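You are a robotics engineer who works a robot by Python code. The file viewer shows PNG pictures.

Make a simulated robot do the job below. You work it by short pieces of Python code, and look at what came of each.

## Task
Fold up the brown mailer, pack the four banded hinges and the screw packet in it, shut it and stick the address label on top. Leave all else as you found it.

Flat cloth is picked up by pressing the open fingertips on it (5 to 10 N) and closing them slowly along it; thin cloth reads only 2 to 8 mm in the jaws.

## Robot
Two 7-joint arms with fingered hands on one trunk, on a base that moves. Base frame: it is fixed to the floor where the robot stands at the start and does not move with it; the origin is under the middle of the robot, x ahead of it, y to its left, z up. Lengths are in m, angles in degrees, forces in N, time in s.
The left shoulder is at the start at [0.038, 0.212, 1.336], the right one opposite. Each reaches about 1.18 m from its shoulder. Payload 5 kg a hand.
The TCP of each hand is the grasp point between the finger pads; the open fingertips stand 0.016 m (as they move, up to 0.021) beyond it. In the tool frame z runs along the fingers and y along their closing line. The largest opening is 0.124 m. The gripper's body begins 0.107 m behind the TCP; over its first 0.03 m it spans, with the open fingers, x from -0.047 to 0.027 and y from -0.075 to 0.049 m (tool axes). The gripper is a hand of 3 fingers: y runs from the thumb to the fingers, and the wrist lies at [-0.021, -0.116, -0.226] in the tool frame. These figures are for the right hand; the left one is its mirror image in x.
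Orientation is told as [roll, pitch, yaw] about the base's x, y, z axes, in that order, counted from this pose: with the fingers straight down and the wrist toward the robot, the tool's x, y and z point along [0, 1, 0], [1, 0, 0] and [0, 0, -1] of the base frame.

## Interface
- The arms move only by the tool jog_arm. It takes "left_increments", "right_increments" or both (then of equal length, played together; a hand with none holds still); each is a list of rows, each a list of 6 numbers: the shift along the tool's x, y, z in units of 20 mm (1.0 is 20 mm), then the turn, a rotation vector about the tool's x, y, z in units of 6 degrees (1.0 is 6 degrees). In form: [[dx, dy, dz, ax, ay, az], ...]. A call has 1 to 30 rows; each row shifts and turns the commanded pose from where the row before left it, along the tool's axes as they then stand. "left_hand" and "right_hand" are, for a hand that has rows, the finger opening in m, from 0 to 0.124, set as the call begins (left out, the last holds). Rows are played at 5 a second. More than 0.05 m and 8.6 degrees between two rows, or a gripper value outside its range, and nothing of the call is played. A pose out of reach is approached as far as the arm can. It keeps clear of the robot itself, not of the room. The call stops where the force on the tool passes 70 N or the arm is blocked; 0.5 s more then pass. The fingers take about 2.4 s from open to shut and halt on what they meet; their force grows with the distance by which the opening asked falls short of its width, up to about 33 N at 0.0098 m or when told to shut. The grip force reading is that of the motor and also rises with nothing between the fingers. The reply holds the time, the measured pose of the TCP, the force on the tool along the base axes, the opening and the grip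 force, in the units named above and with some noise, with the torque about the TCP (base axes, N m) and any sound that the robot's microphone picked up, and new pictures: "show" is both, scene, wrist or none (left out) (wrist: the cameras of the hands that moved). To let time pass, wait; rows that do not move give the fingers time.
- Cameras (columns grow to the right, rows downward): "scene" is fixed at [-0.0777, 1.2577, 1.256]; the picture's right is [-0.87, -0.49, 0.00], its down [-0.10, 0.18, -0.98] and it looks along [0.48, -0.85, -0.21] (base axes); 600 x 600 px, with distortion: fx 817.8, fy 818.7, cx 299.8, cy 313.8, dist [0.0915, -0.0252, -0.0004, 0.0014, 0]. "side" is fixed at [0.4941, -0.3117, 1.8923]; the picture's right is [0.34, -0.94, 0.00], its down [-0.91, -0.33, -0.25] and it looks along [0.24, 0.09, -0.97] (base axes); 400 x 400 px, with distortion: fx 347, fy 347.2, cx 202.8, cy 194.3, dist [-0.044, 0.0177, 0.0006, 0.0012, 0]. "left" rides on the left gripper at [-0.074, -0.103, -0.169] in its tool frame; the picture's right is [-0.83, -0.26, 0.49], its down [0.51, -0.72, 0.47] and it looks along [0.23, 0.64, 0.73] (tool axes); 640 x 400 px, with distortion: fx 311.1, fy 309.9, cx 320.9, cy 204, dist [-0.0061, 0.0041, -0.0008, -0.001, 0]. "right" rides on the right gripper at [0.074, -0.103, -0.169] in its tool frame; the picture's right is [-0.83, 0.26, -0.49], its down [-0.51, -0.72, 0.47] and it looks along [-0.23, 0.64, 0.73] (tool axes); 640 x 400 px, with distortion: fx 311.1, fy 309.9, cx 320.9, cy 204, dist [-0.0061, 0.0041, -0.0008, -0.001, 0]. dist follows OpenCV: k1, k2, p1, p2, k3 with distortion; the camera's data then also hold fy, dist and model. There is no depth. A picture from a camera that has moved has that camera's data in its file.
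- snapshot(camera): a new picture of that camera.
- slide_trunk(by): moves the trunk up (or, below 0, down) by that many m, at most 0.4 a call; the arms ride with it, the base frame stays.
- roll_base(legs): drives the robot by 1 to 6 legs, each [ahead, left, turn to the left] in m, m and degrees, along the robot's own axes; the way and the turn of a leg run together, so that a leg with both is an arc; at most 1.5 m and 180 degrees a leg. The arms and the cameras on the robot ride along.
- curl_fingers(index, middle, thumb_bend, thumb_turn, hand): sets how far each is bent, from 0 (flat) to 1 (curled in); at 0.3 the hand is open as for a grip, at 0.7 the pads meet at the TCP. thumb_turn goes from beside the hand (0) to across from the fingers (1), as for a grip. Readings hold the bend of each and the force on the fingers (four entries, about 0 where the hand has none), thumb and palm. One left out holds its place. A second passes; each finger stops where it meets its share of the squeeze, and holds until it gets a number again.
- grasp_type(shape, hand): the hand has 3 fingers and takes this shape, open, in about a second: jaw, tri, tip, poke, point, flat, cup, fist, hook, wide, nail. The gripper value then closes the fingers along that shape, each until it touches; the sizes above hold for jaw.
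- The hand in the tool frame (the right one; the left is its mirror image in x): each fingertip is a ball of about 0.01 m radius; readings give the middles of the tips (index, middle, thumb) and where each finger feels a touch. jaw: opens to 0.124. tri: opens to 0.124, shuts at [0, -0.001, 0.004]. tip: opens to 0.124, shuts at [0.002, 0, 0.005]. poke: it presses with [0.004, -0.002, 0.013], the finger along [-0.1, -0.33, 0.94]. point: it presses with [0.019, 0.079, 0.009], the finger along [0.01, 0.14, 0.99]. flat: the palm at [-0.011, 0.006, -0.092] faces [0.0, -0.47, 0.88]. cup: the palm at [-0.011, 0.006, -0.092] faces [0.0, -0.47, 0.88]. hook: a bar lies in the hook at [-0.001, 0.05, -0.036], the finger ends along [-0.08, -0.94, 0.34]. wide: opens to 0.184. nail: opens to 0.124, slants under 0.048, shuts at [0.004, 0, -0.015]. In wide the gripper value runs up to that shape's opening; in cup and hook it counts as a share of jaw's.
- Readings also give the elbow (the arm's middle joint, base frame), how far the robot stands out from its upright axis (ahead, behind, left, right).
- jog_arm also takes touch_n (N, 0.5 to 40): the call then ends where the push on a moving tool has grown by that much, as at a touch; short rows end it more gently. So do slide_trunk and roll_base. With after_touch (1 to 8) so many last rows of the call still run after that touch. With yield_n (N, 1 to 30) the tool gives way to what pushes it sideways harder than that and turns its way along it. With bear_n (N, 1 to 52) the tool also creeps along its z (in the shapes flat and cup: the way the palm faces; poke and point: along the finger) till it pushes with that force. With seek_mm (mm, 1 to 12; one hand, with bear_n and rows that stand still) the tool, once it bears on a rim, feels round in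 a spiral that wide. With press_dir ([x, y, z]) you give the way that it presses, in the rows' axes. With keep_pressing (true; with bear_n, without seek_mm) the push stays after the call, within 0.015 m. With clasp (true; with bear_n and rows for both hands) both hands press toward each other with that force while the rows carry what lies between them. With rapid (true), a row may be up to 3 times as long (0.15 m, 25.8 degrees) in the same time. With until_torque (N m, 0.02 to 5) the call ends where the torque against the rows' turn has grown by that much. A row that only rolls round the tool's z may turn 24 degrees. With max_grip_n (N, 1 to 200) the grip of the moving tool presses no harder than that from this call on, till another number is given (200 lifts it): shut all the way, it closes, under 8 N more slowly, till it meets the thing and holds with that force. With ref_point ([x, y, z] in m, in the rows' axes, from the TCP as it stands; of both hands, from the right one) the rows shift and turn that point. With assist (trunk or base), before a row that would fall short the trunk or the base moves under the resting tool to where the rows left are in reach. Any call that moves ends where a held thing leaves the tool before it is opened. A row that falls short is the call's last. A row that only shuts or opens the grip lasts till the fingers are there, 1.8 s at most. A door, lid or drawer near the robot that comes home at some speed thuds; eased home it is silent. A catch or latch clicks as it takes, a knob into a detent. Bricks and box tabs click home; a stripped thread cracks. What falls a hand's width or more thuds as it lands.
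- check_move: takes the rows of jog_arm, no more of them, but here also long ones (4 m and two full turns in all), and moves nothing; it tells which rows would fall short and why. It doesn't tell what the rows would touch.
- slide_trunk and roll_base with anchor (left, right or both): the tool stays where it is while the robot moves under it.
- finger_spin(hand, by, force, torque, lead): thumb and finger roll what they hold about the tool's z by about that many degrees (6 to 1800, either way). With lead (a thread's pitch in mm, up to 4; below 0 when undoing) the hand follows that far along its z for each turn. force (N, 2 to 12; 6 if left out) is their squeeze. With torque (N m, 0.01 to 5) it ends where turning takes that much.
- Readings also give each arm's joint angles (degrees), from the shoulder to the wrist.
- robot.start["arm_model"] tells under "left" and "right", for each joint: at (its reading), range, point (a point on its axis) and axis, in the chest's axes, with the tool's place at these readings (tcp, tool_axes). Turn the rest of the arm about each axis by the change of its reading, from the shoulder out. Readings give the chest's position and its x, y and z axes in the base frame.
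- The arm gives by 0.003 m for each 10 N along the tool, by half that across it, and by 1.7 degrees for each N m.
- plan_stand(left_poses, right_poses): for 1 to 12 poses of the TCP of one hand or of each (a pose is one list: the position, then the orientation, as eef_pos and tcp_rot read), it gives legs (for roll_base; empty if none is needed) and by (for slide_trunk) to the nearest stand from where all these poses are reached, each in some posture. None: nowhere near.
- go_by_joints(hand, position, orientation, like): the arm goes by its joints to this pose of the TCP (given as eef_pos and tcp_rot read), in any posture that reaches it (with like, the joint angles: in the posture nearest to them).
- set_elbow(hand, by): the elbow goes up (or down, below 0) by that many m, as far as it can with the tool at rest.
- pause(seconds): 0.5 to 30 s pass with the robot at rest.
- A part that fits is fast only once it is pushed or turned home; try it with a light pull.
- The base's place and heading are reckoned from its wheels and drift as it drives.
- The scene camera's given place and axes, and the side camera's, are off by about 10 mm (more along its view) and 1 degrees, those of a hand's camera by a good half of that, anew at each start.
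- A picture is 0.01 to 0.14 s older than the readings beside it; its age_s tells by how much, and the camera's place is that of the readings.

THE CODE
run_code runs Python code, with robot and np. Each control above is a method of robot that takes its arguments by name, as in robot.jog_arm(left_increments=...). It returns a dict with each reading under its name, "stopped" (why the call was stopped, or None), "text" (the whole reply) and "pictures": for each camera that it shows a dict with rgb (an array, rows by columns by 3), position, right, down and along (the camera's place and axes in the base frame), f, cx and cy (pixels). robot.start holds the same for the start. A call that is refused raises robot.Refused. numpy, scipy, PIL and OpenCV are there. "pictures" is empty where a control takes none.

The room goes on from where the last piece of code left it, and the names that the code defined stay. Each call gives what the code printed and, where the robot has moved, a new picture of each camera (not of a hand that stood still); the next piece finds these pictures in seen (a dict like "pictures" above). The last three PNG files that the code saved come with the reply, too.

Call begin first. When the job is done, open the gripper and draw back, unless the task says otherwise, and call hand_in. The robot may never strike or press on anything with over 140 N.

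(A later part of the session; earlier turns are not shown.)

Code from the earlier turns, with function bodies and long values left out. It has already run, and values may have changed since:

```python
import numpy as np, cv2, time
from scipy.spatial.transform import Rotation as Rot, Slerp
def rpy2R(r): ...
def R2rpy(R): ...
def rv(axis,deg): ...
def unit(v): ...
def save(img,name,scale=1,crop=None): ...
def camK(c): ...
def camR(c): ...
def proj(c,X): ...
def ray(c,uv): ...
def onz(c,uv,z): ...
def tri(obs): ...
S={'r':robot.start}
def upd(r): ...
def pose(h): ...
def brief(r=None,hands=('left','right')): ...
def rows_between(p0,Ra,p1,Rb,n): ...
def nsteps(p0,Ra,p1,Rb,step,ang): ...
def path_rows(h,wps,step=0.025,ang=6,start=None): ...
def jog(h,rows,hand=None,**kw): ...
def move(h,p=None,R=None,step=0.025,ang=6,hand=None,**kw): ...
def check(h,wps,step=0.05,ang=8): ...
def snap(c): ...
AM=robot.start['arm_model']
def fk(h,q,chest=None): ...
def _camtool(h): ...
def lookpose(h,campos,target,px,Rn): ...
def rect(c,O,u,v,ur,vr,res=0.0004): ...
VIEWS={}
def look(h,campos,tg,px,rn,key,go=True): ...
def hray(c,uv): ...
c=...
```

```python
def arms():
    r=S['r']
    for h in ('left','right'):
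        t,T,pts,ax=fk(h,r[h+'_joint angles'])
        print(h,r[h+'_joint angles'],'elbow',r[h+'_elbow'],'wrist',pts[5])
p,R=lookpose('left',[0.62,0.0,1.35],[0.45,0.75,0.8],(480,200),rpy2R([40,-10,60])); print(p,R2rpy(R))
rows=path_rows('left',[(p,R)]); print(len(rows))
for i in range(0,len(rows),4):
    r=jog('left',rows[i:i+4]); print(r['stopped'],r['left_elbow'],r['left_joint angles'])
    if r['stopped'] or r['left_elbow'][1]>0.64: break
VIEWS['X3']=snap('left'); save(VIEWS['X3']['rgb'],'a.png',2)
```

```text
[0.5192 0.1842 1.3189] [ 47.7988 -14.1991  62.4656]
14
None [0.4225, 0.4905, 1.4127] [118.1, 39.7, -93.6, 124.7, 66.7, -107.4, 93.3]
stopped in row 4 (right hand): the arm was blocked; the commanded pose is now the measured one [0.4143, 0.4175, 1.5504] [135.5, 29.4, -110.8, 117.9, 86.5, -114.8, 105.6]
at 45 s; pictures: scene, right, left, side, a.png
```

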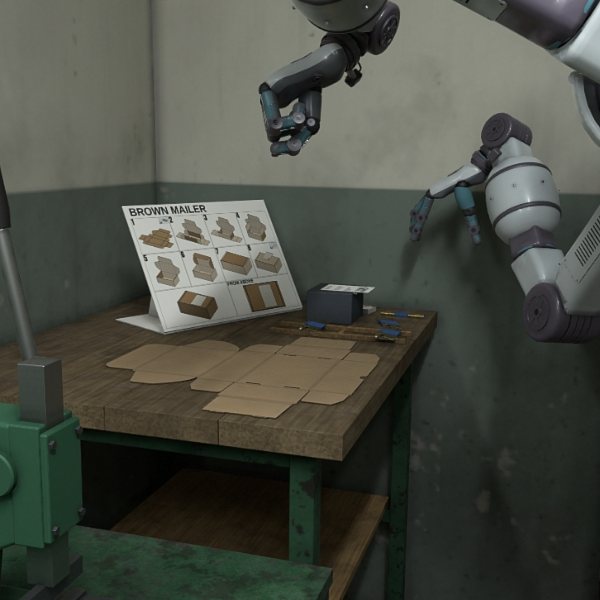

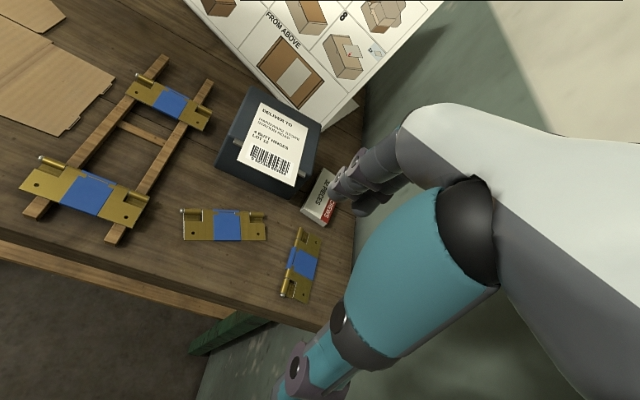

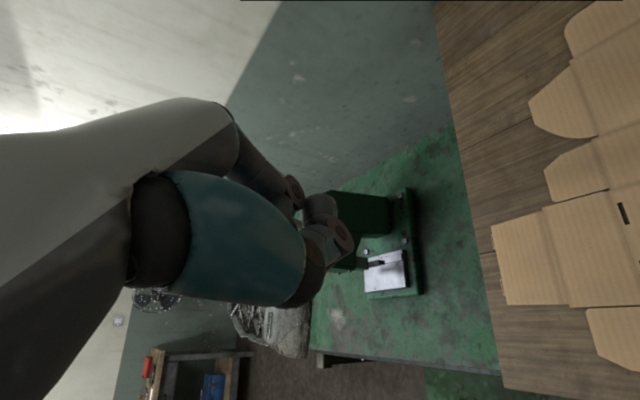

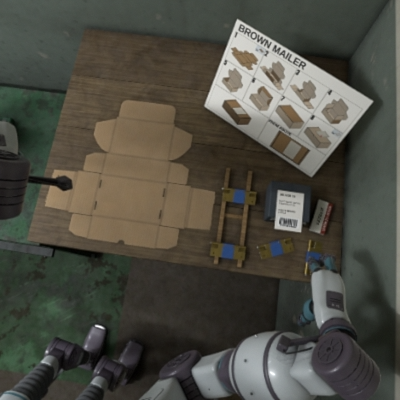

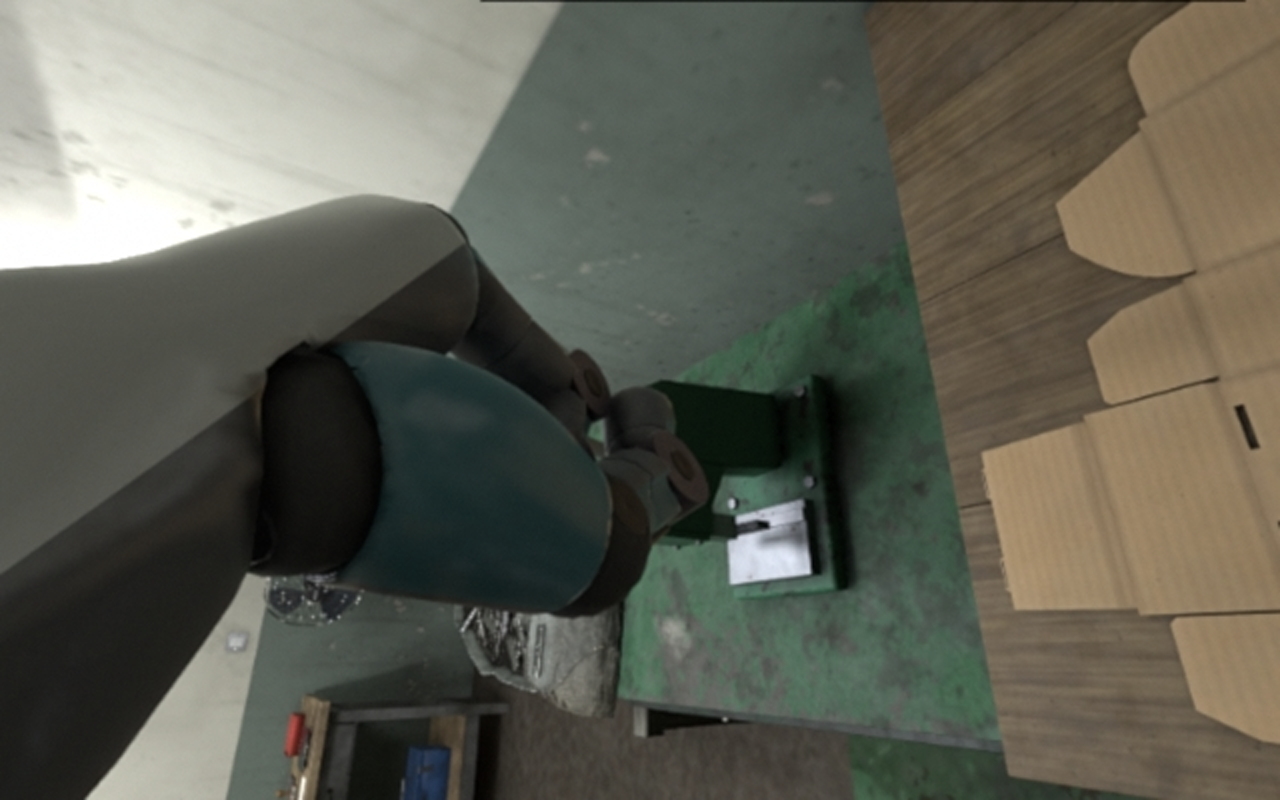

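```python
print(S['last']['text'])
c=VIEWS['X3']; sc=VIEWS['scene0']
print('low bench corner?',onz(c,[(619/2,697/2),(1000/2,742/2)],0.70), onz(sc,[(330,570),(80,527)],0.70))
print('low bench corner?',onz(c,[(619/2,697/2),(1000/2,742/2)],0.65), onz(sc,[(330,570),(80,527)],0.65))
print('ram', tri([(c,(725/2,525/2)),(sc,(45,570))]))
for uv in [(38,362),(28,355),(2,230),(0,170)]:
    d=ray(sc,uv)[0]; print(uv,[sc['position']+d*t for t in (0.7,0.8,0.9)])
```

```text
t: 45.5
left_eef_pos: [0.5646, 0.1459, 1.2415]
left_tcp_rot: [28.6, -2.2, 36.4]
left_force: [-0.2, -1.1, 1.1]
left_wrist_torque: [0.04, -0.02, 0.01]
left_grip_width: 0.0
left_grip_force: 0.0
left_shape: fist
left_bend: [1.0, 1.0, 0.84, 0.83]
left_finger forces: [0.0, 0.0, 0.0, 0.0, 0.0, 0.0]
left_fingertips: [[-0.0079, -0.0062, -0.0695], [0.0142, -0.0091, -0.0694], [-0.0269, 0.0202, -0.023]]
left_joint angles: [135.5, 29.4, -110.8, 117.9, 86.5, -114.8, 105.6]
left_elbow: [0.4143, 0.4175, 1.5504]
right_eef_pos: [0.5647, -0.5559, 1.0517]
right_tcp_rot: [-0.7, -0.2, 3.7]
right_force: [0.3, -0.8, -0.2]
right_wrist_torque: [0.05, -0.01, -0.02]
right_grip_width: 0.124
right_grip_force: 0.0
right_shape: jaw
right_bend: [0.3, 0.3, 0.3, 0.97]
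right_finger forces: [0.0, 0.0, 0.0, 0.0, 0.1, 0.1]
right_fingertips: [[0.0092, 0.0709, 0.0044], [-0.0165, 0.0721, 0.0047], [0.0005, -0.0721, 0.0018]]
right_joint angles: [40.5, 15.5, 40.5, 114.4, 22.9, -114.7, -32.8]
right_elbow: [0.2551, -0.3642, 0.9427]
left joints allow a turn about the tool's z of: [230.0, -80.0]
the right upper arm leant on something, up to 28 N
trunk travel left (down, up): [-0.527, 0.037]
robot x, y, heading: [0.0003, -0.0033, 0.2]
stands out: [0.66, 0.26, 0.503, 0.643]
chest position: [0.0151, 0.0011, 1.3483]
chest axes: [[0.9657, 0.0002, -0.2597], [-0.0003, 1.0, -0.0005], [0.2597, 0.0006, 0.9657]]
stops so far: 2
stopped in row 4 (right hand): the arm was blocked; the commanded pose is now the measured one
low bench corner? [[0.2694 1.0059 0.7   ]
 [0.4072 0.3142 0.7   ]] [[0.372  0.381  0.7   ]
 [0.7447 0.4503 0.7   ]]
low bench corner? [[0.2469 1.086  0.65  ]
 [0.3953 0.341  0.65  ]] [[0.4125 0.3021 0.65  ]
 [0.8187 0.3776 0.65  ]]
ram (array([0.5919, 0.6551, 0.7754]), [array([-0.2, -0.2]), array([0.6, 0.3])])
(38, 362) [array([0.4226, 0.8019, 1.077 ]), array([0.494 , 0.7368, 1.0515]), array([0.5655, 0.6717, 1.0259])]
(28, 355) [array([0.4285, 0.8062, 1.0831]), array([0.5008, 0.7417, 1.0584]), array([0.5732, 0.6772, 1.0337])]
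(2, 230) [array([0.4499, 0.8036, 1.1821]), array([0.5252, 0.7387, 1.1716]), array([0.6006, 0.6739, 1.161 ])]
(0, 170) [array([0.451 , 0.7997, 1.2286]), array([0.5265, 0.7343, 1.2247]), array([0.602 , 0.6688, 1.2208])]
at 45 s; pictures: none, as the robot has not moved
```

```python
r=upd(robot.roll_base(legs=[[0.04,0.02,0],[0.06,0.0,12]])); print(r['text'])
```

```text
t: 47.7
left_eef_pos: [0.6211, 0.287, 1.2382]
left_tcp_rot: [28.7, -2.1, 48.4]
left_force: [-0.1, -0.6, -0.7]
left_wrist_torque: [-0.02, -0.04, -0.01]
left_grip_width: 0.0
left_grip_force: 0.2
left_shape: fist
left_bend: [1.0, 1.0, 0.84, 0.83]
left_finger forces: [0.0, 0.1, 0.0, 0.0, 0.0, 0.0]
left_fingertips: [[-0.0079, -0.0062, -0.0695], [0.0142, -0.0091, -0.0694], [-0.0269, 0.0202, -0.023]]
left_joint angles: [135.4, 29.4, -110.8, 117.9, 86.5, -114.9, 105.6]
left_elbow: [0.4198, 0.5219, 1.5488]
right_eef_pos: [0.7647, -0.4009, 1.0511]
right_tcp_rot: [-0.4, -0.2, 15.8]
right_force: [-0.4, 0.2, 0.3]
right_wrist_torque: [-0.01, -0.06, 0.02]
right_grip_width: 0.1239
right_grip_force: 0.0
right_shape: jaw
right_bend: [0.3, 0.3, 0.3, 0.97]
right_finger forces: [0.1, 0.0, 0.0, 0.0, 0.0, 0.0]
right_fingertips: [[0.0092, 0.0709, 0.0044], [-0.0165, 0.0721, 0.0047], [0.0005, -0.0721, 0.0018]]
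right_joint angles: [40.7, 15.6, 40.4, 114.4, 23.0, -114.9, -32.7]
right_elbow: [0.4259, -0.2756, 0.9465]
the right upper arm leant on something, up to 22 N
trunk travel left (down, up): [-0.526, 0.038]
robot x, y, heading: [0.0973, 0.0299, 11.9]
stands out: [0.659, 0.26, 0.502, 0.643]
chest position: [0.1134, 0.03, 1.348]
chest axes: [[0.9445, 0.2001, -0.2606], [-0.2072, 0.9783, -0.0001], [0.2549, 0.0541, 0.9654]]
stops so far: 2
at 48 s; pictures: scene, right, left, side
```

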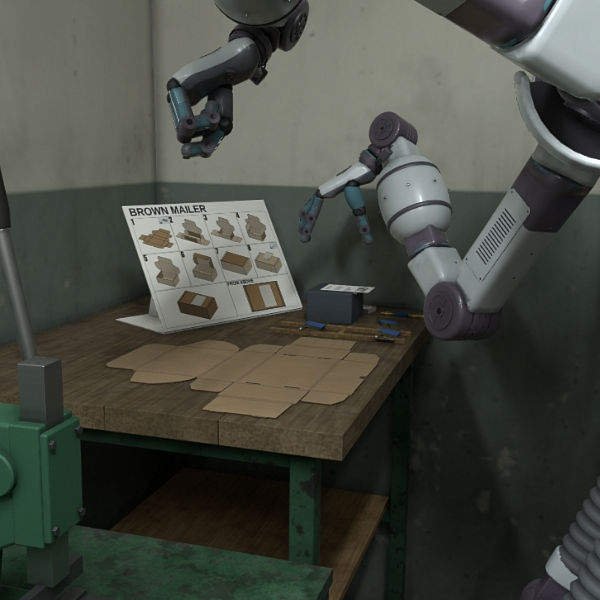

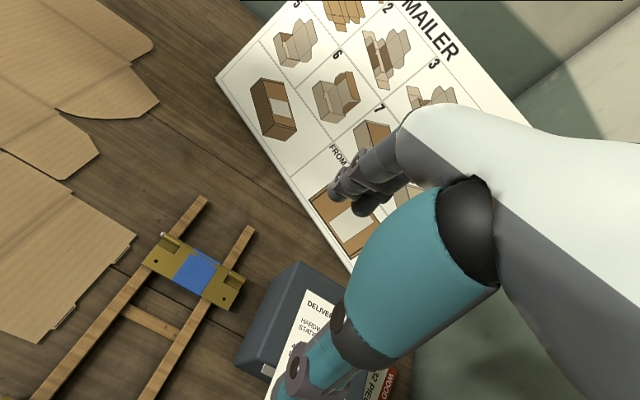

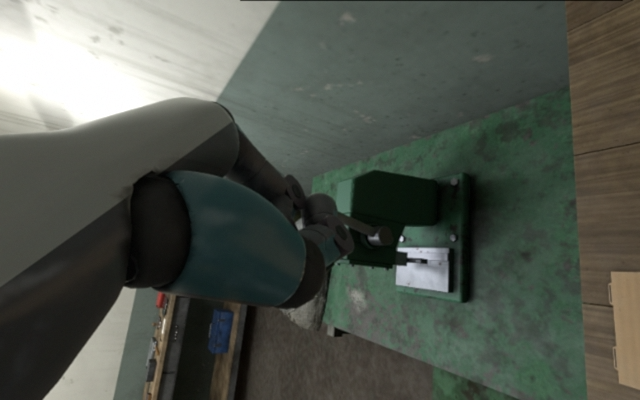

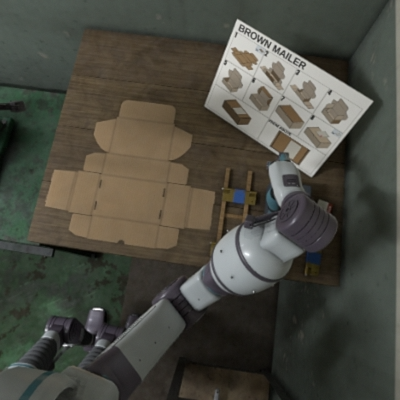

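```python
VIEWS['X4']=snap('left'); VIEWS['side2']=snap('side'); VIEWS['R1']=snap('right')
save(VIEWS['side2']['rgb'],'a.png',3)
TH=12.2; RT=rv([0,0,1],TH)
print('lever tip',tri([(VIEWS['X4'],(383,237)),(VIEWS['side2'],(18,106))]))
X,_=tri([(VIEWS['X4'],(383,237)),(VIEWS['side2'],(18,106))]); print(RT.T@X)
for z in (0.3,0.6,0.7,1.2): print(z,onz(VIEWS['side2'],[(183,365),(268,375)],z)@RT)
def jac(h,q,chest=None):
    t,T,pts,ax=fk(h,q,chest)
    return np.r_[np.cross(ax,t-pts).T,ax.T],t,T,pts
def ikstep(h,q,p,R,iters=30,chest=None):
    q=np.array(q,float); rg=np.array(AM[h]['range'])
    for _ in range(iters):
        J,t,T,pts=jac(h,q,chest)
        e=np.r_[p-t,Rot.from_matrix(R@T.T).as_rotvec()]
        if np.linalg.norm(e)<1e-4: break
        free=np.ones(7,bool)
        for k in range(3):
            Jf=J*free; dq=np.degrees(Jf.T@np.linalg.solve(Jf@Jf.T+1e-5*np.eye(6),e))
            bad=((q+dq<rg[:,0])|(q+dq>rg[:,1]))&free
            if not bad.any(): break
            free&=~bad
        m=np.abs(dq).max(); q=np.clip(q+dq*min(1,8/max(m,1e-9)),rg[:,0],rg[:,1])
    return q,np.linalg.norm(e)
ch0=(np.array(robot.start['chest position']),np.array(robot.start['chest axes']).T)
def emu(h,q,p,R,chest=None,n=15):
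    t,T,_,_=fk(h,q,chest); w=Rot.from_matrix(T.T@R).as_rotvec(); out=[]
    for i in range(1,n+1):
        q,e=ikstep(h,q,t+(p-t)*i/n,T@Rot.from_rotvec(w*i/n).as_matrix(),chest=chest); out.append((q,e))
    return out
print(emu('left',robot.start['left_joint angles'],np.array([0.9487,-0.1956,1.0188]),rpy2R([-3.1,-27.4,-0.1]),ch0)[-1],'real [83.7, 2.4, -75.1, 64.2, 5.0, -60.4, 74.6]')
print(emu('left',[94.2, 61.0, -80.2, 128.3, 50.7, -79.0, 69.1],np.array([0.5646, 0.1459, 1.2415]),rpy2R([28.6, -2.2, 36.4]),ch0)[-1],'real [135.5, 29.4, -110.8, 117.9, 86.5, -114.8, 105.6]')
print(emu('right',robot.start['right_joint angles'],np.array([0.562, -0.5554, 1.0418]),rpy2R([-0.6, 0.5, 3.8]),ch0)[-1],'real [41.1, 15.5, 40.6, 114.8, 23.1, -115.2, -32.7]')
```

```text
lever tip (array([0.6584, 0.0809, 1.3735]), [array([-6.4, -6.1]), array([-0.4, -0.6])])
[ 0.6606 -0.0601  1.3735]
0.3 [[ 0.0759 -0.3716  0.3   ]
 [ 0.0865 -0.7324  0.3   ]]
0.6 [[ 0.1402 -0.3787  0.6   ]
 [ 0.1488 -0.6715  0.6   ]]
0.7 [[ 0.1616 -0.3811  0.7   ]
 [ 0.1696 -0.6512  0.7   ]]
1.2 [[ 0.2687 -0.3928  1.2   ]
 [ 0.2734 -0.5497  1.2   ]]
(array([ 83.8776,   2.6226, -75.176 ,  64.6375,   5.1397, -60.5484,  74.6197]), np.float64(2.457839368428777e-06)) real [83.7, 2.4, -75.1, 64.2, 5.0, -60.4, 74.6]
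(array([ 138.6768,   29.1371, -112.213 ,  118.1733,   87.8474, -113.5351,  105.5143]), np.float64(1.867372110069903e-06)) real [135.5, 29.4, -110.8, 117.9, 86.5, -114.8, 105.6]
(array([  40.6939,   16.0313,   40.0613,  114.6891,   23.5608, -114.8506,  -31.9807]), np.float64(1.4489650884720142e-08)) real [41.1, 15.5, 40.6, 114.8, 23.1, -115.2, -32.7]
at 48 s; pictures: a.png
```

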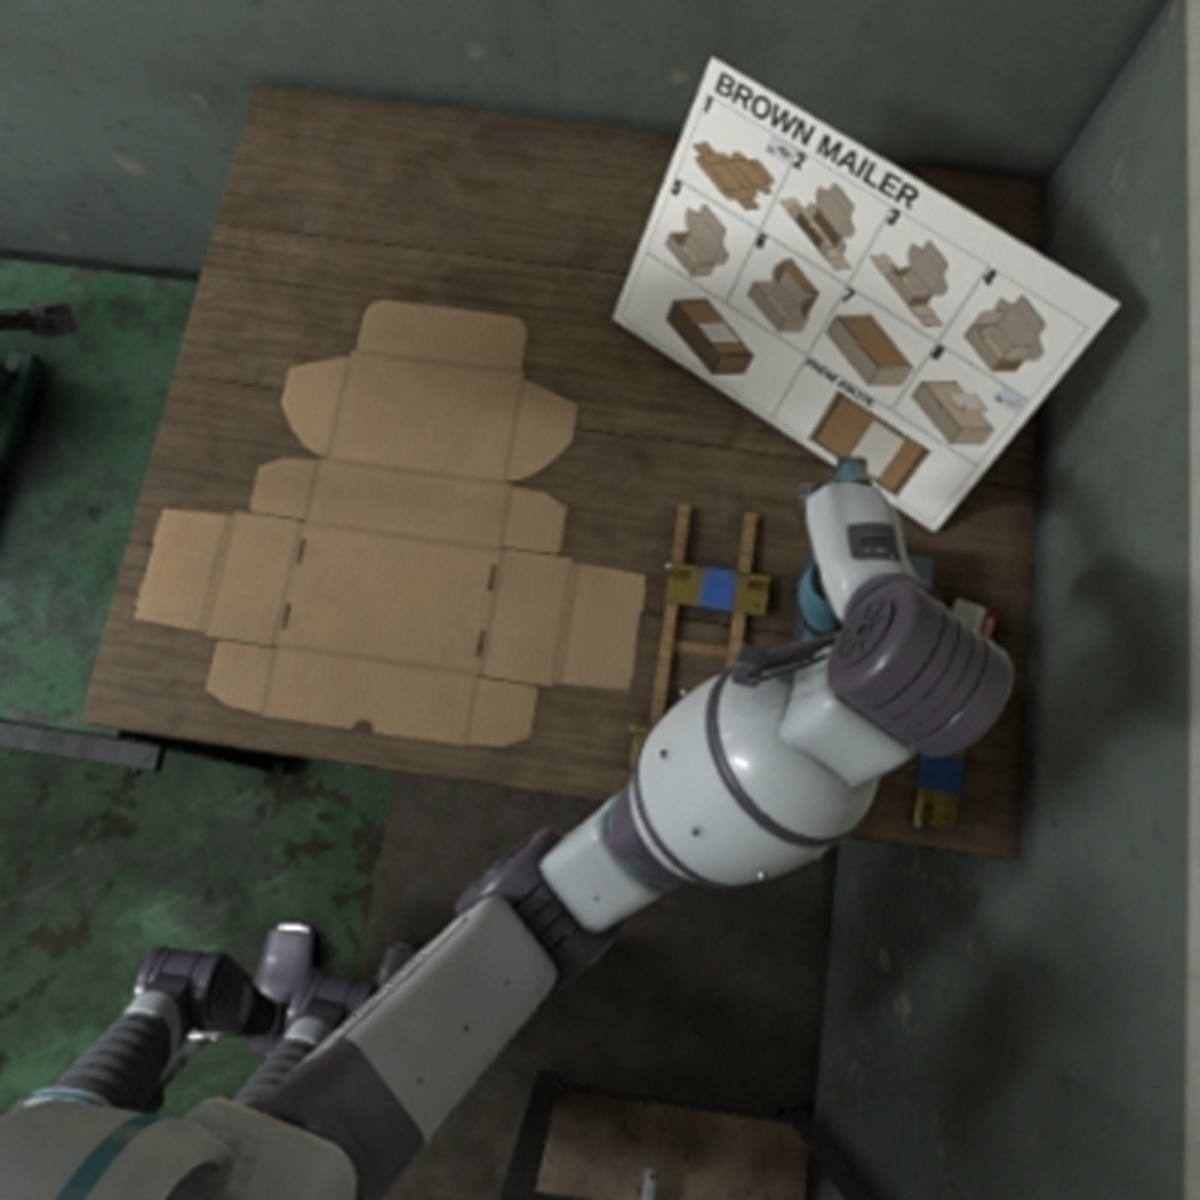

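```python
c=VIEWS['X4']; sc=VIEWS['scene0']
n=np.cross(ray(sc,(28,355))[0],ray(sc,(2,230))[0]); d=ray(c,(383,237))[0]; o=np.array(c['position'])
Lv=o+d*((sc['position']-o)@n/(d@n)); print('lever tip T',RT.T@Lv)
lib4=r'''
TH=12.2; RT=rv([0,0,1],TH); ZT=0.825
def B(p): return RT@np.array(p,float)
def tpose(h):
    p,R=pose(h); return RT.T@p, RT.T@R
def jac(h,q,chest=None):
    t,T,pts,ax=fk(h,q,chest)
    return np.r_[np.cross(ax,t-pts).T,ax.T],t,T,pts
def ikstep(h,q,p,R,iters=30,chest=None):
    q=np.array(q,float); rg=np.array(AM[h]['range'])
    for _ in range(iters):
        J,t,T,pts=jac(h,q,chest)
        e=np.r_[p-t,Rot.from_matrix(R@T.T).as_rotvec()]
        if np.linalg.norm(e)<2e-4: break
        free=np.ones(7,bool)
        for k in range(3):
            Jf=J*free; dq=np.degrees(Jf.T@np.linalg.solve(Jf@Jf.T+1e-5*np.eye(6),e))
            bad=((q+dq<rg[:,0])|(q+dq>rg[:,1]))&free
            if not bad.any(): break
            free&=~bad
        m=np.abs(dq).max(); q=np.clip(q+dq*min(1,8/max(m,1e-9)),rg[:,0],rg[:,1])
    return q,np.linalg.norm(e)
def spheres(h,q):
    t,T,pts,ax=fk(h,q); m=1 if h=='right' else -1
    out=[]
    for s in np.linspace(0.2,1,6): out.append(('upper',pts[1]+(pts[3]-pts[1])*s,0.065))
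    out.append(('elbow',pts[3],0.08))
    for s,r in [(0.2,0.06),(0.4,0.06),(0.55,0.09),(0.7,0.085),(0.85,0.055)]: out.append(('fore',pts[3]+(pts[5]-pts[3])*s,r))
    out.append(('wrist',pts[5],0.06))
    for v,r in [([-0.021,-0.116,-0.226],0.04),([-0.015,-0.07,-0.18],0.035),([-0.01,-0.03,-0.14],0.037),([-0.008,0.015,-0.11],0.035)]:
        out.append(('palm',t+T@(np.array(v)*[m,1,1]),r))
    out.append(('cam',t+T@np.array([0.074*m,-0.103,-0.175]),0.022))
    return [(n,RT.T@p,r) for n,p,r in out]
def dbox(p,lo,hi):
    lo=np.array(lo);hi=np.array(hi); d=np.maximum(lo-p,p-hi)
    return np.linalg.norm(np.maximum(d,0))+min(d.max(),0)
def dseg(p,a,b):
    a=np.array(a);b=np.array(b); s=np.clip((p-a)@(b-a)/((b-a)@(b-a)),0,1); return np.linalg.norm(p-a-s*(b-a))
SHC=RT.T@np.array([1.054,-0.343,0.966]); SHU=RT.T@unit([-0.278,-0.96,0]); SHV=RT.T@unit([0.451,-0.131,0.882]); SHN=np.cross(SHU,SHV)
def obst(p):
    q=p-SHC
    return {'table':dbox(p,[0.465,-0.83,0.76],[1.26,0.15,0.827]),'wall':p[1]+0.815,'rack':dbox(p,[-1,-0.83,0],[0.045,-0.34,2.2]),
     'press':dbox(p,[0.66,0.44,0.6],[0.95,0.62,1.06]),'lever':dseg(p,[0.78,0.50,0.95],LEVER)-0.03,
     'sheet':dbox(np.array([q@SHU,q@SHV,q@SHN]),[-0.22,-0.155,-0.02],[0.22,0.155,0.005]),'disp':dbox(p,[0.60,-0.72,0.8],[0.76,-0.58,0.915])}
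def clear(h,q,other=None):
    sp=spheres(h,q); best=(9,'','')
    for n,p,r in sp:
        for k,d in obst(p).items():
            if d-r<best[0]: best=(d-r,n,k)
    b2=(9,'','')
    if other is not None:
        for n,p,r in sp:
            for n2,p2,r2 in other:
                d=np.linalg.norm(p-p2)-r-r2
                if d<b2[0]: b2=(d,n,n2)
    return best,b2
OT={'left':'right','right':'left'}
def plan(h,wps,q0=None,qo=None,verbose=True):
    q=np.array(S['r'][h+'_joint angles'] if q0 is None else q0,float)
    oth=spheres(OT[h],S['r'][OT[h]+'_joint angles'] if qo is None else qo)
    t,T,_,_=fk(h,q); rg=np.array(AM[h]['range']); worst=(9,); w2=(9,); emax=0; marg=(999,0)
    for p,R in wps:
        p=t if p is None else B(p); R=T if R is None else RT@R
        n=nsteps(t,T,p,R,0.04,10); w=Rot.from_matrix(T.T@R).as_rotvec()
        for i in range(1,n+1):
            q,e=ikstep(h,q,t+(p-t)*i/n,T@Rot.from_rotvec(w*i/n).as_matrix()); emax=max(emax,e)
            a,b=clear(h,q,oth); worst=min(worst,a); w2=min(w2,b)
            mm=np.minimum(q-rg[:,0],rg[:,1]-q); marg=min(marg,(mm.min(),int(mm.argmin())+1))
        t,T=p,R
    el=RT.T@fk(h,q)[2][3]
    if verbose: print('plan %s: err %.4f room %.3f %s other %.3f %s jmarg %.0f(j%d) q=%s elbow=%s'%(h,emax,worst[0],worst[1:],w2[0],w2[1:],marg[0],marg[1],np.round(q).astype(int).tolist(),np.round(el,2)))
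    return dict(q=q,err=emax,room=worst[0],other=w2[0],marg=marg[0],elbow=el)
def trows(h,wps,step=0.025,ang=6):
    return path_rows(h,[(None if p is None else B(p),None if R is None else RT@R) for p,R in wps],step,ang)
def go(h,wps,step=0.025,ang=6,hand=None,safe=True,**kw):
    if safe:
        pl=plan(h,wps,verbose=False)
        if pl['err']>0.004 or pl['room']<0.012 or pl['other']<0.0:
            plan(h,wps); raise RuntimeError('unsafe plan')
    r=jog(h,trows(h,wps,step,ang),hand,**kw)
    for k in r:
        if 'leant' in k or 'short' in k or 'sound' in k or 'heard' in k: print('!!',k,r[k])
    if r['stopped']: print('STOP',r['stopped'])
    return r
def st(hands=('left','right')):
    r=S['r']; s='t=%.1f stop=%s'%(r['t'],r.get('stopped'))
    for h in hands:
        p,R=tpose(h); F=S['last'].get(h+'_mean force',r[h+'_force'])
        s+='\n  %s p=%s rpy=%s F=%s w=%.4f g=%.1f ff=%s el=%s q=%s'%(h[0].upper(),np.round(p,4),np.round(R2rpy(R),1),np.round(RT.T@np.array(F),1),r[h+'_grip_width'],r[h+'_grip_force'],r[h+'_finger forces'],np.round(RT.T@np.array(r[h+'_elbow']),2),np.round(r[h+'_joint angles']).astype(int).tolist())
    known=set(robot.start.keys())
    ex={k:v for k,v in S.get('last',{}).items() if k not in known and 'joints allow' not in k and 'mean force' not in k and k!='stops so far'}
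    if ex: s+='\n  extra: '+str(ex)
    print(s)
'''
LEVER=RT.T@Lv
open('/workdir/lib4.py','w').write(lib4); exec(lib4)
st()
for h in ('left','right'): print(clear(h,S['r'][h+'_joint angles']))
plan('left',[([0.68,0.05,1.10],rpy2R([0,0,-20]))])
def swivel(h,q,dz):
    q=np.array(q,float); t,T,pts,_=fk(h,q); z0=pts[3][2]
    for i in range(200):
        J,_,_,pts=jac(h,q); nv=np.linalg.svd(J)[2][-1]
        d=fk(h,q+nv*0.1)[2][3][2]-pts[3][2]
        q=q+nv*np.sign(d*dz)*1.0; q,e=ikstep(h,q,t,T)
        if abs(fk(h,q)[2][3][2]-z0)>=abs(dz): break
    return q
pl=plan('right',[([0.68,-0.40,1.05],rpy2R([0,0,15]))])
for dz in (0.1,0.2,0.3):
    q=swivel('right',pl['q'],dz); print(dz,np.round(q),RT.T@fk('right',q)[2][3],clear('right',q))
```

```text
lever tip T [0.7455 0.4588 0.8911]
t=47.7 stop=None
  L p=[0.6677 0.1493 1.2382] rpy=[28.7 -2.1 36.2] F=[-0.2 -0.6 -0.7] w=0.0000 g=0.2 ff=[0.0, 0.1, 0.0, 0.0, 0.0, 0.0] el=[0.52 0.42 1.55] q=[135, 29, -111, 118, 86, -115, 106]
  R p=[ 0.6627 -0.5534  1.0511] rpy=[-0.4 -0.2  3.6] F=[-0.3  0.3  0.3] w=0.1239 g=0.0 ff=[0.1, 0.0, 0.0, 0.0, 0.0, 0.0] el=[ 0.36 -0.36  0.95] q=[41, 16, 40, 114, 23, -115, -33]
  extra: {'the right upper arm leant on something, up to 22 N': ''}
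((np.float64(0.3917071088131192), 'palm', 'press'), (9, '', ''))
((np.float64(0.08046180434948673), 'elbow', 'table'), (9, '', ''))
plan left: err 0.0002 room 0.270 ('fore', 'press') other 0.359 ('cam', 'upper') jmarg 6(j6) q=[120, 45, -109, 130, 56, -64, 76] elbow=[0.49 0.53 1.42]
plan right: err 0.0000 room 0.085 ('elbow', 'table') other 0.317 ('cam', 'cam') jmarg 0(j6) q=[36, 14, 25, 123, 31, -114, -22] elbow=[ 0.33 -0.34  0.92]
0.1 [ 25.  46.   9. 123.  54. -90.   5.] [ 0.223  -0.5557  1.0257] ((np.float64(0.057324072516872146), 'upper', 'rack'), (9, '', ''))
0.2 [ 22.  62.   1. 123.  61. -76.  14.] [ 0.1971 -0.6297  1.1256] ((np.float64(0.047731634364305234), 'upper', 'rack'), (9, '', ''))
0.3 [ 25.  76. -11. 123.  65. -63.  22.] [ 0.1909 -0.6683  1.2254] ((np.float64(0.04469020722726515), 'upper', 'rack'), (9, '', ''))
at 48 s; pictures: none, as the robot has not moved
```

```python
LEVER=np.array([0.80,0.47,1.35])
lib4=lib4.replace("[0.78,0.50,0.95],LEVER)-0.03","[0.745,0.46,0.89],[0.80,0.47,1.35])-0.04"); open('/workdir/lib4.py','w').write(lib4); exec(lib4)
go('left',[([0.68,0.08,1.08],rpy2R([0,0,-20]))]); st()
r=upd(robot.set_elbow(hand='left',by=-0.12)); st(('left',))
upd(robot.grasp_type(shape='fist',hand='right'))
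go('right',[([0.74,-0.40,1.05],rpy2R([0,0,15]))]); 
q=swivel('right',S['r']['right_joint angles'],0.22); print(q,clear('right',q))
r=upd(robot.set_elbow(hand='right',by=0.22)); st(('right',))
```

```text
t=50.4 stop=None
  L p=[0.6783 0.0782 1.0806] rpy=[  0.    0.2 -20.3] F=[ 0.1 -0.5  0.4] w=0.0000 g=0.1 ff=[0.0, 0.0, 0.0, 0.1, 0.1, 0.0] el=[0.47 0.56 1.42] q=[121, 49, -113, 131, 54, -60, 75]
  R p=[ 0.666  -0.5528  1.0518] rpy=[-0.4 -0.2  3.6] F=[0.1 0.6 0.9] w=0.1239 g=0.2 ff=[0.0, 0.0, 0.0, 0.0, 0.0, 0.0] el=[ 0.36 -0.36  0.95] q=[41, 16, 40, 114, 23, -115, -33]
t=51.9 stop=None
  L p=[0.6791 0.0803 1.0808] rpy=[  0.    0.2 -20.2] F=[-1.1 -0.2 -0.1] w=0.0000 g=0.1 ff=[0.0, 0.0, 0.1, 0.0, 0.1, 0.0] el=[0.47 0.57 1.31] q=[100, 52, -89, 131, 52, -72, 65]
[ 40.8199  68.131  -21.4626 114.7959  63.3536 -67.8908  17.4698] ((np.float64(0.05838910485109766), 'upper', 'rack'), (9, '', ''))
t=57.7 stop=None
  R p=[ 0.7402 -0.3998  1.0481] rpy=[-0.1  0.  14.8] F=[ 0.3 -0.7 -0.4] w=0.1189 g=0.1 ff=[0.0, 0.0, 0.0, 0.0, 0.0, 0.0] el=[ 0.25 -0.64  1.18] q=[40, 67, -19, 115, 63, -69, 17]
at 58 s; pictures: scene, right, left, side
```

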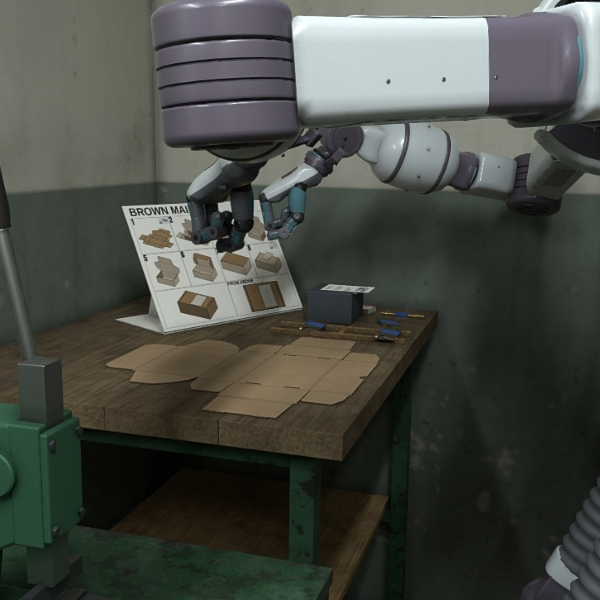

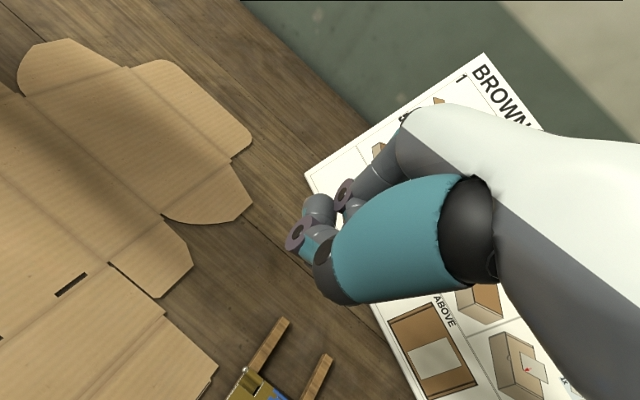

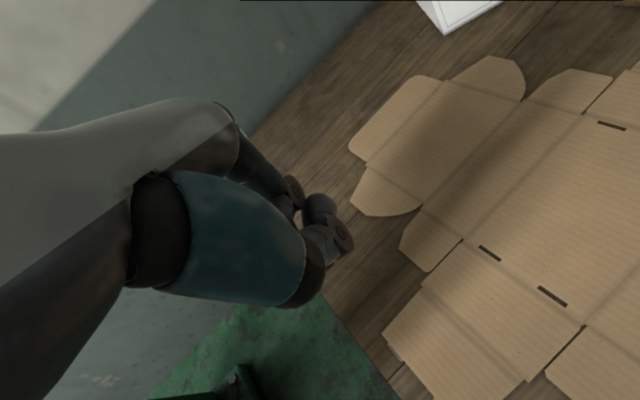

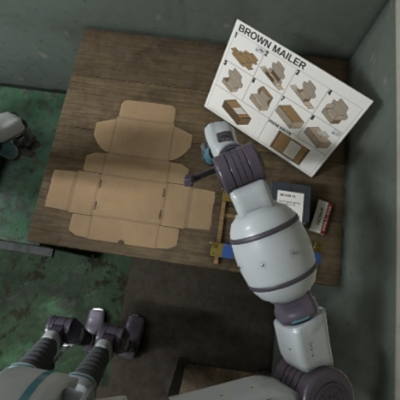

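```python
CAL=[]
def calshot(h):
    upd(robot.pause(seconds=0.5)); r=robot.snapshot(camera=h); c=r['pictures'][h]; upd(r)
    c=dict(c); c['hand']=h; c['tcp']=pose(h); CAL.append(c); return c
def tlook(h,campos,tg,px,rn):
    p,R=lookpose(h,B(campos),B(tg),px,RT@rpy2R(rn)); return RT.T@p,RT.T@R
calshot('left'); calshot('right')
MC=np.array([0.637,-0.176,0.828])
for cp,tg,px,rn in [([0.60,-0.30,1.20],MC,(170,220),[0,20,0]),([0.66,-0.38,1.15],MC+[0.05,0,0],(180,220),[0,10,50]),([0.56,-0.22,1.15],MC+[0.05,0,0],(170,200),[0,10,-10]),([0.70,-0.36,1.22],MC+[0.1,0,0],(170,200),[0,10,30])]:
    p,R=tlook('right',cp,tg,px,rn); print(p,R2rpy(R)); plan('right',[(p,R)])
for cp,tg,px,rn in [([0.60,-0.06,1.20],MC,(470,220),[0,20,0]),([0.66,0.02,1.15],MC+[0.05,0,0],(460,220),[0,10,-50]),([0.56,-0.14,1.15],MC+[0.05,0,0],(470,200),[0,10,10]),([0.70,0.0,1.22],MC+[0.1,0,0],(470,200),[0,10,-30])]:
    p,R=tlook('left',cp,tg,px,rn); print(p,R2rpy(R)); plan('left',[(p,R)])
```

```text
[ 0.6398 -0.335   0.9963] [11.4838 19.4971  4.96  ]
plan right: err 0.0000 room 0.057 ('upper', 'rack') other 0.308 ('cam', 'cam') jmarg 24(j4) q=[36, 66, -22, 120, 69, -82, 37] elbow=[ 0.24 -0.64  1.16]
[ 0.7583 -0.3195  0.974 ] [10.4798 -1.6959 52.6501]
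plan right: err 0.0000 room 0.061 ('upper', 'rack') other 0.363 ('palm', 'palm') jmarg 33(j4) q=[47, 54, -27, 97, 88, -74, -29] elbow=[ 0.32 -0.58  1.11]
[ 0.6238 -0.3001  0.9661] [ 1.6152  8.5262 -9.4537]
plan right: err 0.0001 room 0.056 ('upper', 'rack') other 0.239 ('cam', 'cam') jmarg 12(j4) q=[31, 62, -25, 132, 42, -86, 57] elbow=[ 0.23 -0.62  1.12]
[ 0.7817 -0.3578  1.026 ] [ 9.3455 10.5143 34.9009]
plan right: err 0.0000 room 0.066 ('upper', 'rack') other 0.369 ('cam', 'cam') jmarg 31(j6) q=[56, 54, -29, 96, 77, -84, -7] elbow=[ 0.35 -0.58  1.14]
[ 0.6424 -0.0218  0.9956] [-10.5913  19.5854  -4.5854]
plan left: err 0.0000 room 0.136 ('elbow', 'lever') other 0.251 ('cam', 'cam') jmarg 15(j4) q=[92, 38, -89, 121, 61, -78, 86] elbow=[0.53 0.48 1.25]
[ 0.7598 -0.0401  0.9726] [-10.0893  -0.8887 -52.7172]
plan left: err 0.0001 room 0.115 ('fore', 'lever') other 0.309 ('palm', 'palm') jmarg 17(j4) q=[93, 38, -93, 103, 77, -43, 18] elbow=[0.53 0.48 1.26]
[ 0.6262 -0.0555  0.9669] [-0.6434  8.3404  9.9592]
plan left: err 0.0001 room 0.107 ('elbow', 'lever') other 0.189 ('cam', 'cam') jmarg 13(j4) q=[89, 26, -93, 124, 45, -98, 106] elbow=[0.57 0.4  1.22]
[ 0.7837 -0.0009  1.025 ] [ -8.8139  11.0818 -34.7508]
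plan left: err 0.0000 room 0.116 ('fore', 'lever') other 0.318 ('cam', 'cam') jmarg 20(j4) q=[98, 37, -90, 102, 75, -61, 37] elbow=[0.54 0.47 1.29]
at 59 s; pictures: scene, side
```

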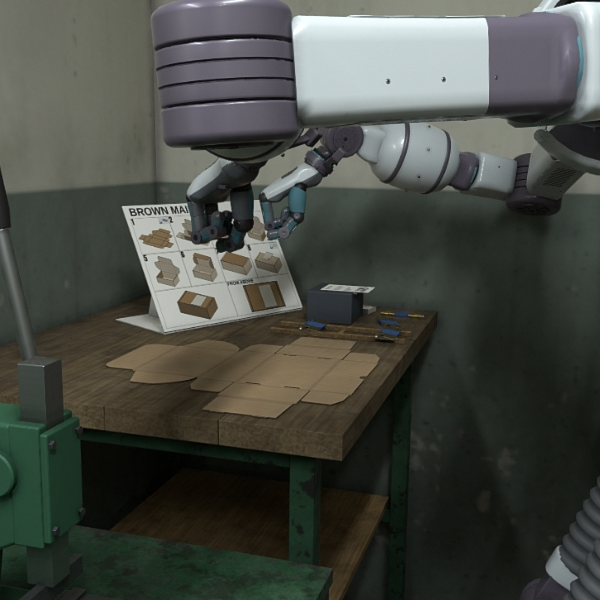

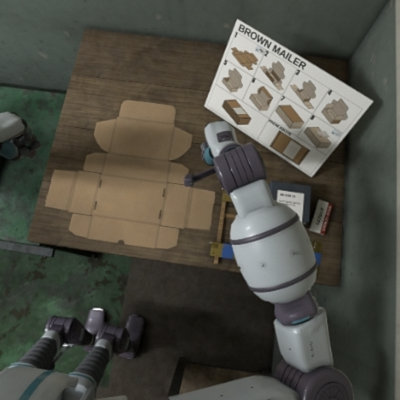

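```python
for cp,tg,px,rn in [([0.70,-0.36,1.22],MC+[0.1,0,0],(170,200),[0,10,30]),([0.66,-0.38,1.15],MC+[0.05,0,0],(180,220),[0,10,50]),([0.56,-0.22,1.15],MC+[0.05,0,0],(170,200),[0,10,-10]),([0.60,-0.30,1.20],MC,(170,220),[0,20,0])]:
    p,R=tlook('right',cp,tg,px,rn); go('right',[(p,R)]); calshot('right')
go('right',[([0.70,-0.45,1.06],rpy2R([0,10,20]))]); calshot('right')
for cp,tg,px,rn in [([0.70,0.0,1.22],MC+[0.1,0,0],(470,200),[0,10,-30]),([0.66,0.02,1.15],MC+[0.05,0,0],(460,220),[0,10,-50]),([0.56,-0.14,1.15],MC+[0.05,0,0],(470,200),[0,10,10]),([0.60,-0.06,1.20],MC,(470,220),[0,20,0])]:
    p,R=tlook('left',cp,tg,px,rn); go('left',[(p,R)]); calshot('left')
st()
ims=[rect(c,B([0.7,-0.176,0.828]),B([0,-1,0]),B([1,0,0]),(-0.3,0.3),(-0.25,0.35),0.0015) for c in CAL]
while len(ims)<12: ims.append(ims[0]*0)
save(np.vstack([np.hstack(ims[i:i+4]) for i in range(0,12,4)]),'a.png')
```

```text
t=79.2 stop=None
  L p=[ 0.6426 -0.0222  0.996 ] rpy=[-10.5  19.5  -4.7] F=[ 0.1 -0.2 -0.5] w=0.0000 g=0.1 ff=[0.0, 0.0, 0.0, 0.0, 0.0, 0.0] el=[0.52 0.48 1.2 ] q=[85, 37, -80, 122, 59, -84, 83]
  R p=[ 0.7    -0.4476  1.0611] rpy=[-0.2 10.4 19.8] F=[ 0.7 -0.6 -0.5] w=0.1189 g=0.1 ff=[0.1, 0.1, 0.1, 0.1, 0.1, 0.0] el=[ 0.24 -0.65  1.19] q=[40, 70, -15, 112, 73, -80, 7]
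  extra: {'taken': ''}
at 79 s; pictures: scene, right, left, side, a.png
```

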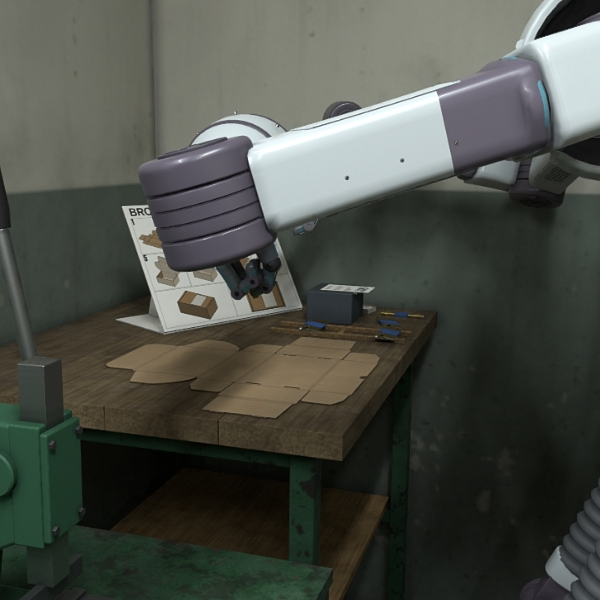

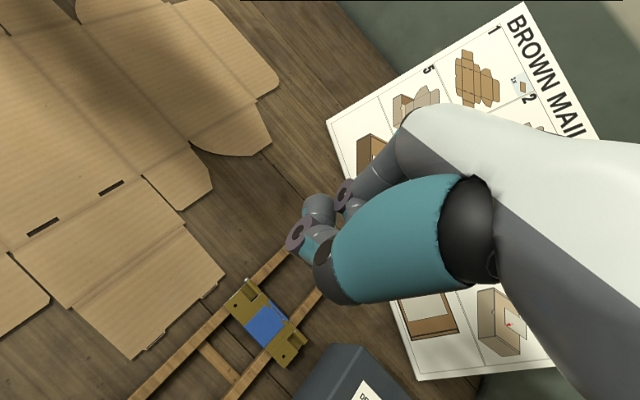

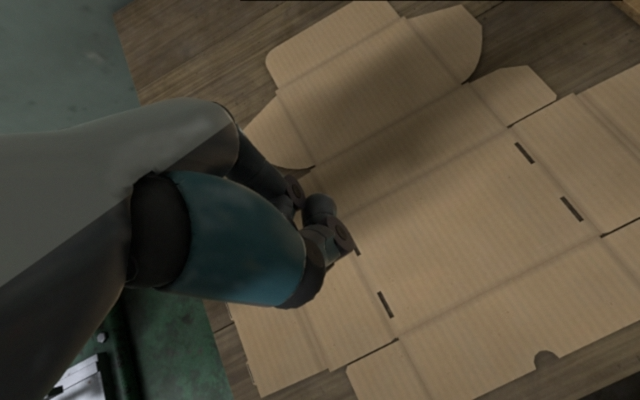

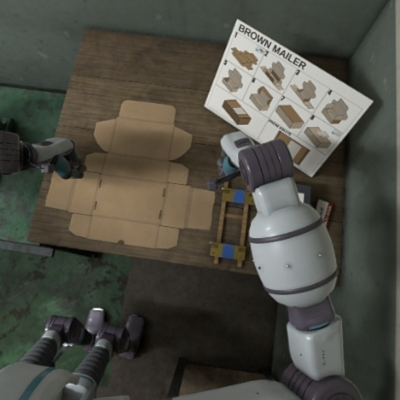

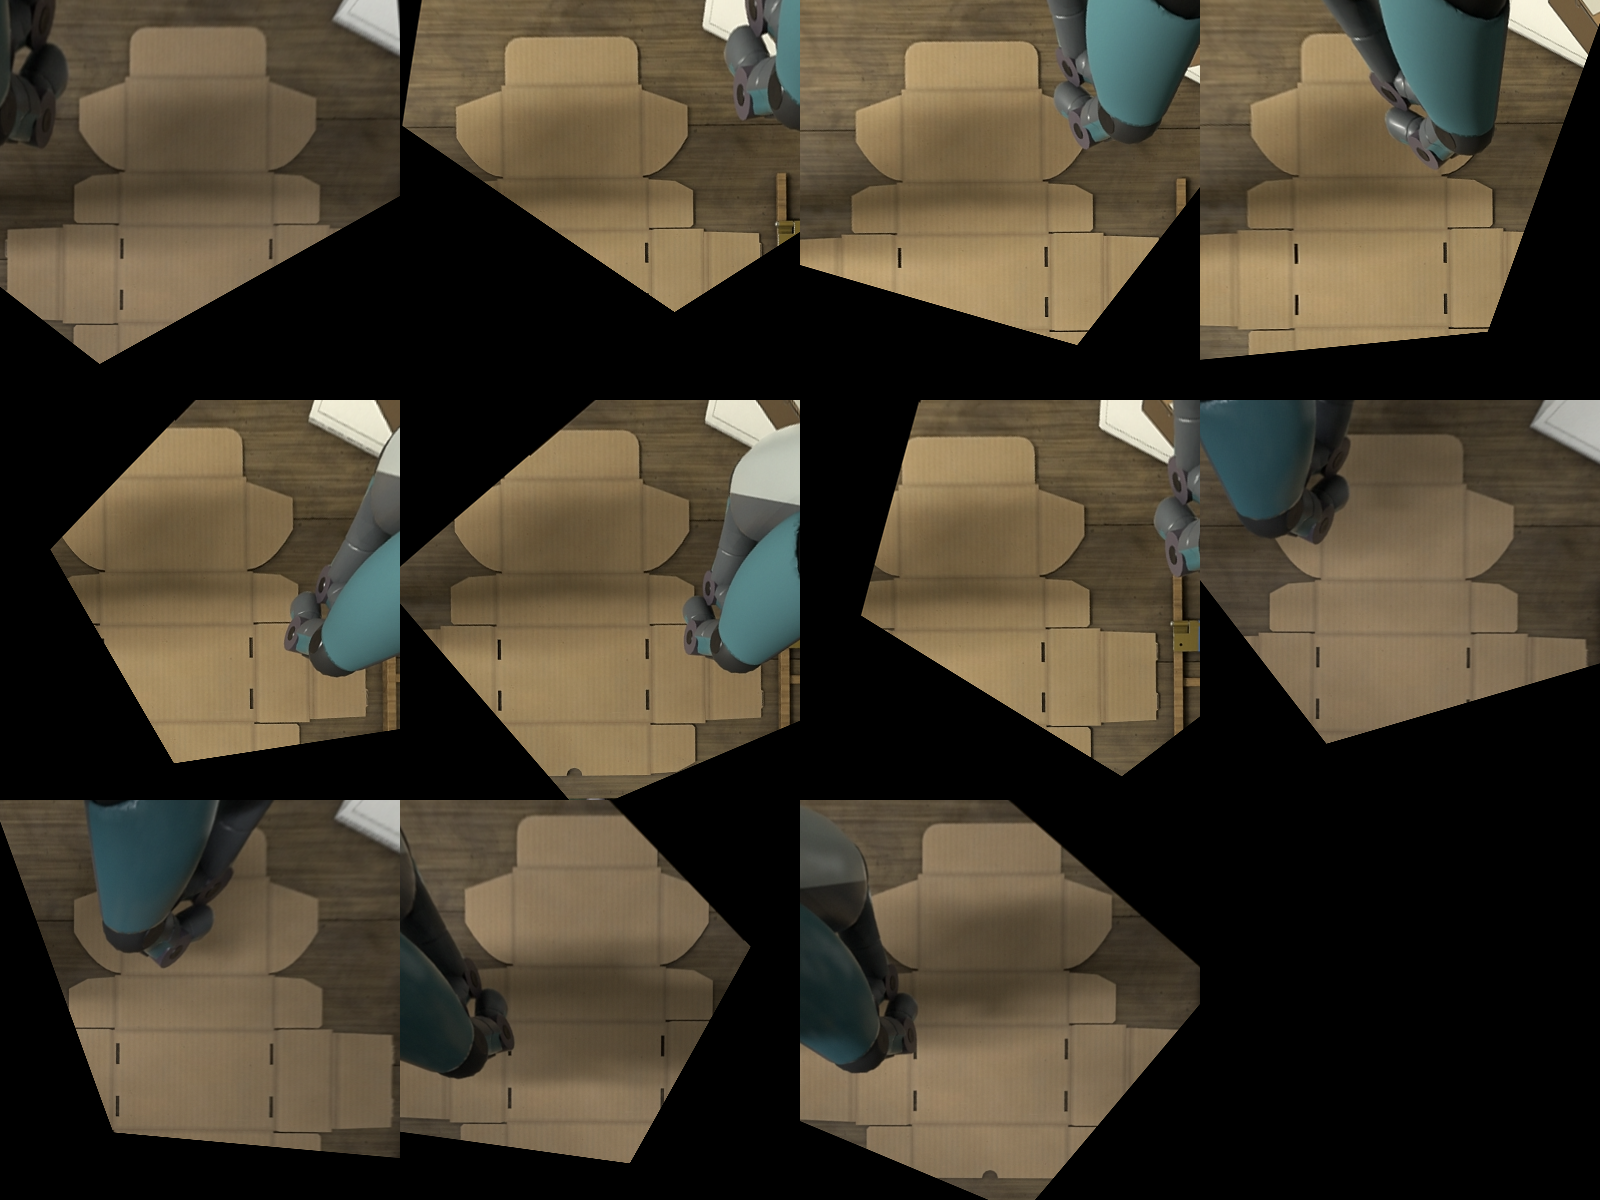

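```python
upd(robot.grasp_type(shape='poke',hand='left')); print(S['r']['left_fingertips'],S['r']['left_bend'])
def tips(h):
    p,R=tpose(h); return np.array(S['r'][h+'_fingertips'])@R.T+p
def touchdown(h,dz=0.04,n=2.0,step=0.002):
    p,R=tpose(h); r=jog(h,trows(h,[(p-[0,0,dz],R)],step),touch_n=n); upd(robot.pause(seconds=0.5)); 
    print(r['stopped'],'tip',tips(h)[0],'F',S['last'][h+'_mean force'],S['r'][h+'_finger forces']); return r
Rp=rpy2R([0,0,-30])
go('left',[([0.78,0.06,0.95],Rp),([0.78,0.06,0.865],Rp)]); st(('left',))
touchdown('left')
go('left',[([0.78,0.06,0.865],Rp),([0.64,-0.12,0.865],Rp)])
touchdown('left')
```

```text
[[-0.0046, 0.0073, 0.0058], [0.0133, -0.0044, -0.0549], [-0.0149, -0.001, -0.0459]] [0.68, 0.92, 1.0, 0.92]
t=83.5 stop=None
  L p=[0.7805 0.0599 0.8644] rpy=[ -0.1   0.  -29.5] F=[-0.7  0.9  2.5] w=0.0000 g=0.1 ff=[2.3, 0.1, 0.0, 0.1, 0.0, 0.1] el=[0.48 0.52 1.17] q=[80, 43, -87, 107, 41, -53, 46]
  extra: {'left_touch': [[-0.0085, 0.0047, 0.0157], None, None]}
stopped in row 2 (left hand): the force on the tool changed by as much as was asked; the commanded pose now lies on the row's line, as far along as the tool got tip [0.7789 0.0537 0.862 ] F [0.0, -0.18, 2.3] [2.9, 0.1, 0.0, 0.0, 0.0, 0.0]
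STOP stopped in row 8 (left hand): the force on the tool passed its limit at 76 N (the readings are from after the stop); the commanded pose is now the measured one
stopped in row 2 (left hand): the force on the tool changed by as much as was asked; the commanded pose now lies on the row's line, as far along as the tool got tip [ 0.7231 -0.0002  0.8645] F [0.14, -0.16, 0.07] [0.0, 0.1, 0.1, 0.0, 0.0, 0.0]
at 89 s; hardest force stop 76 N; pictures: scene, right, left, side
```

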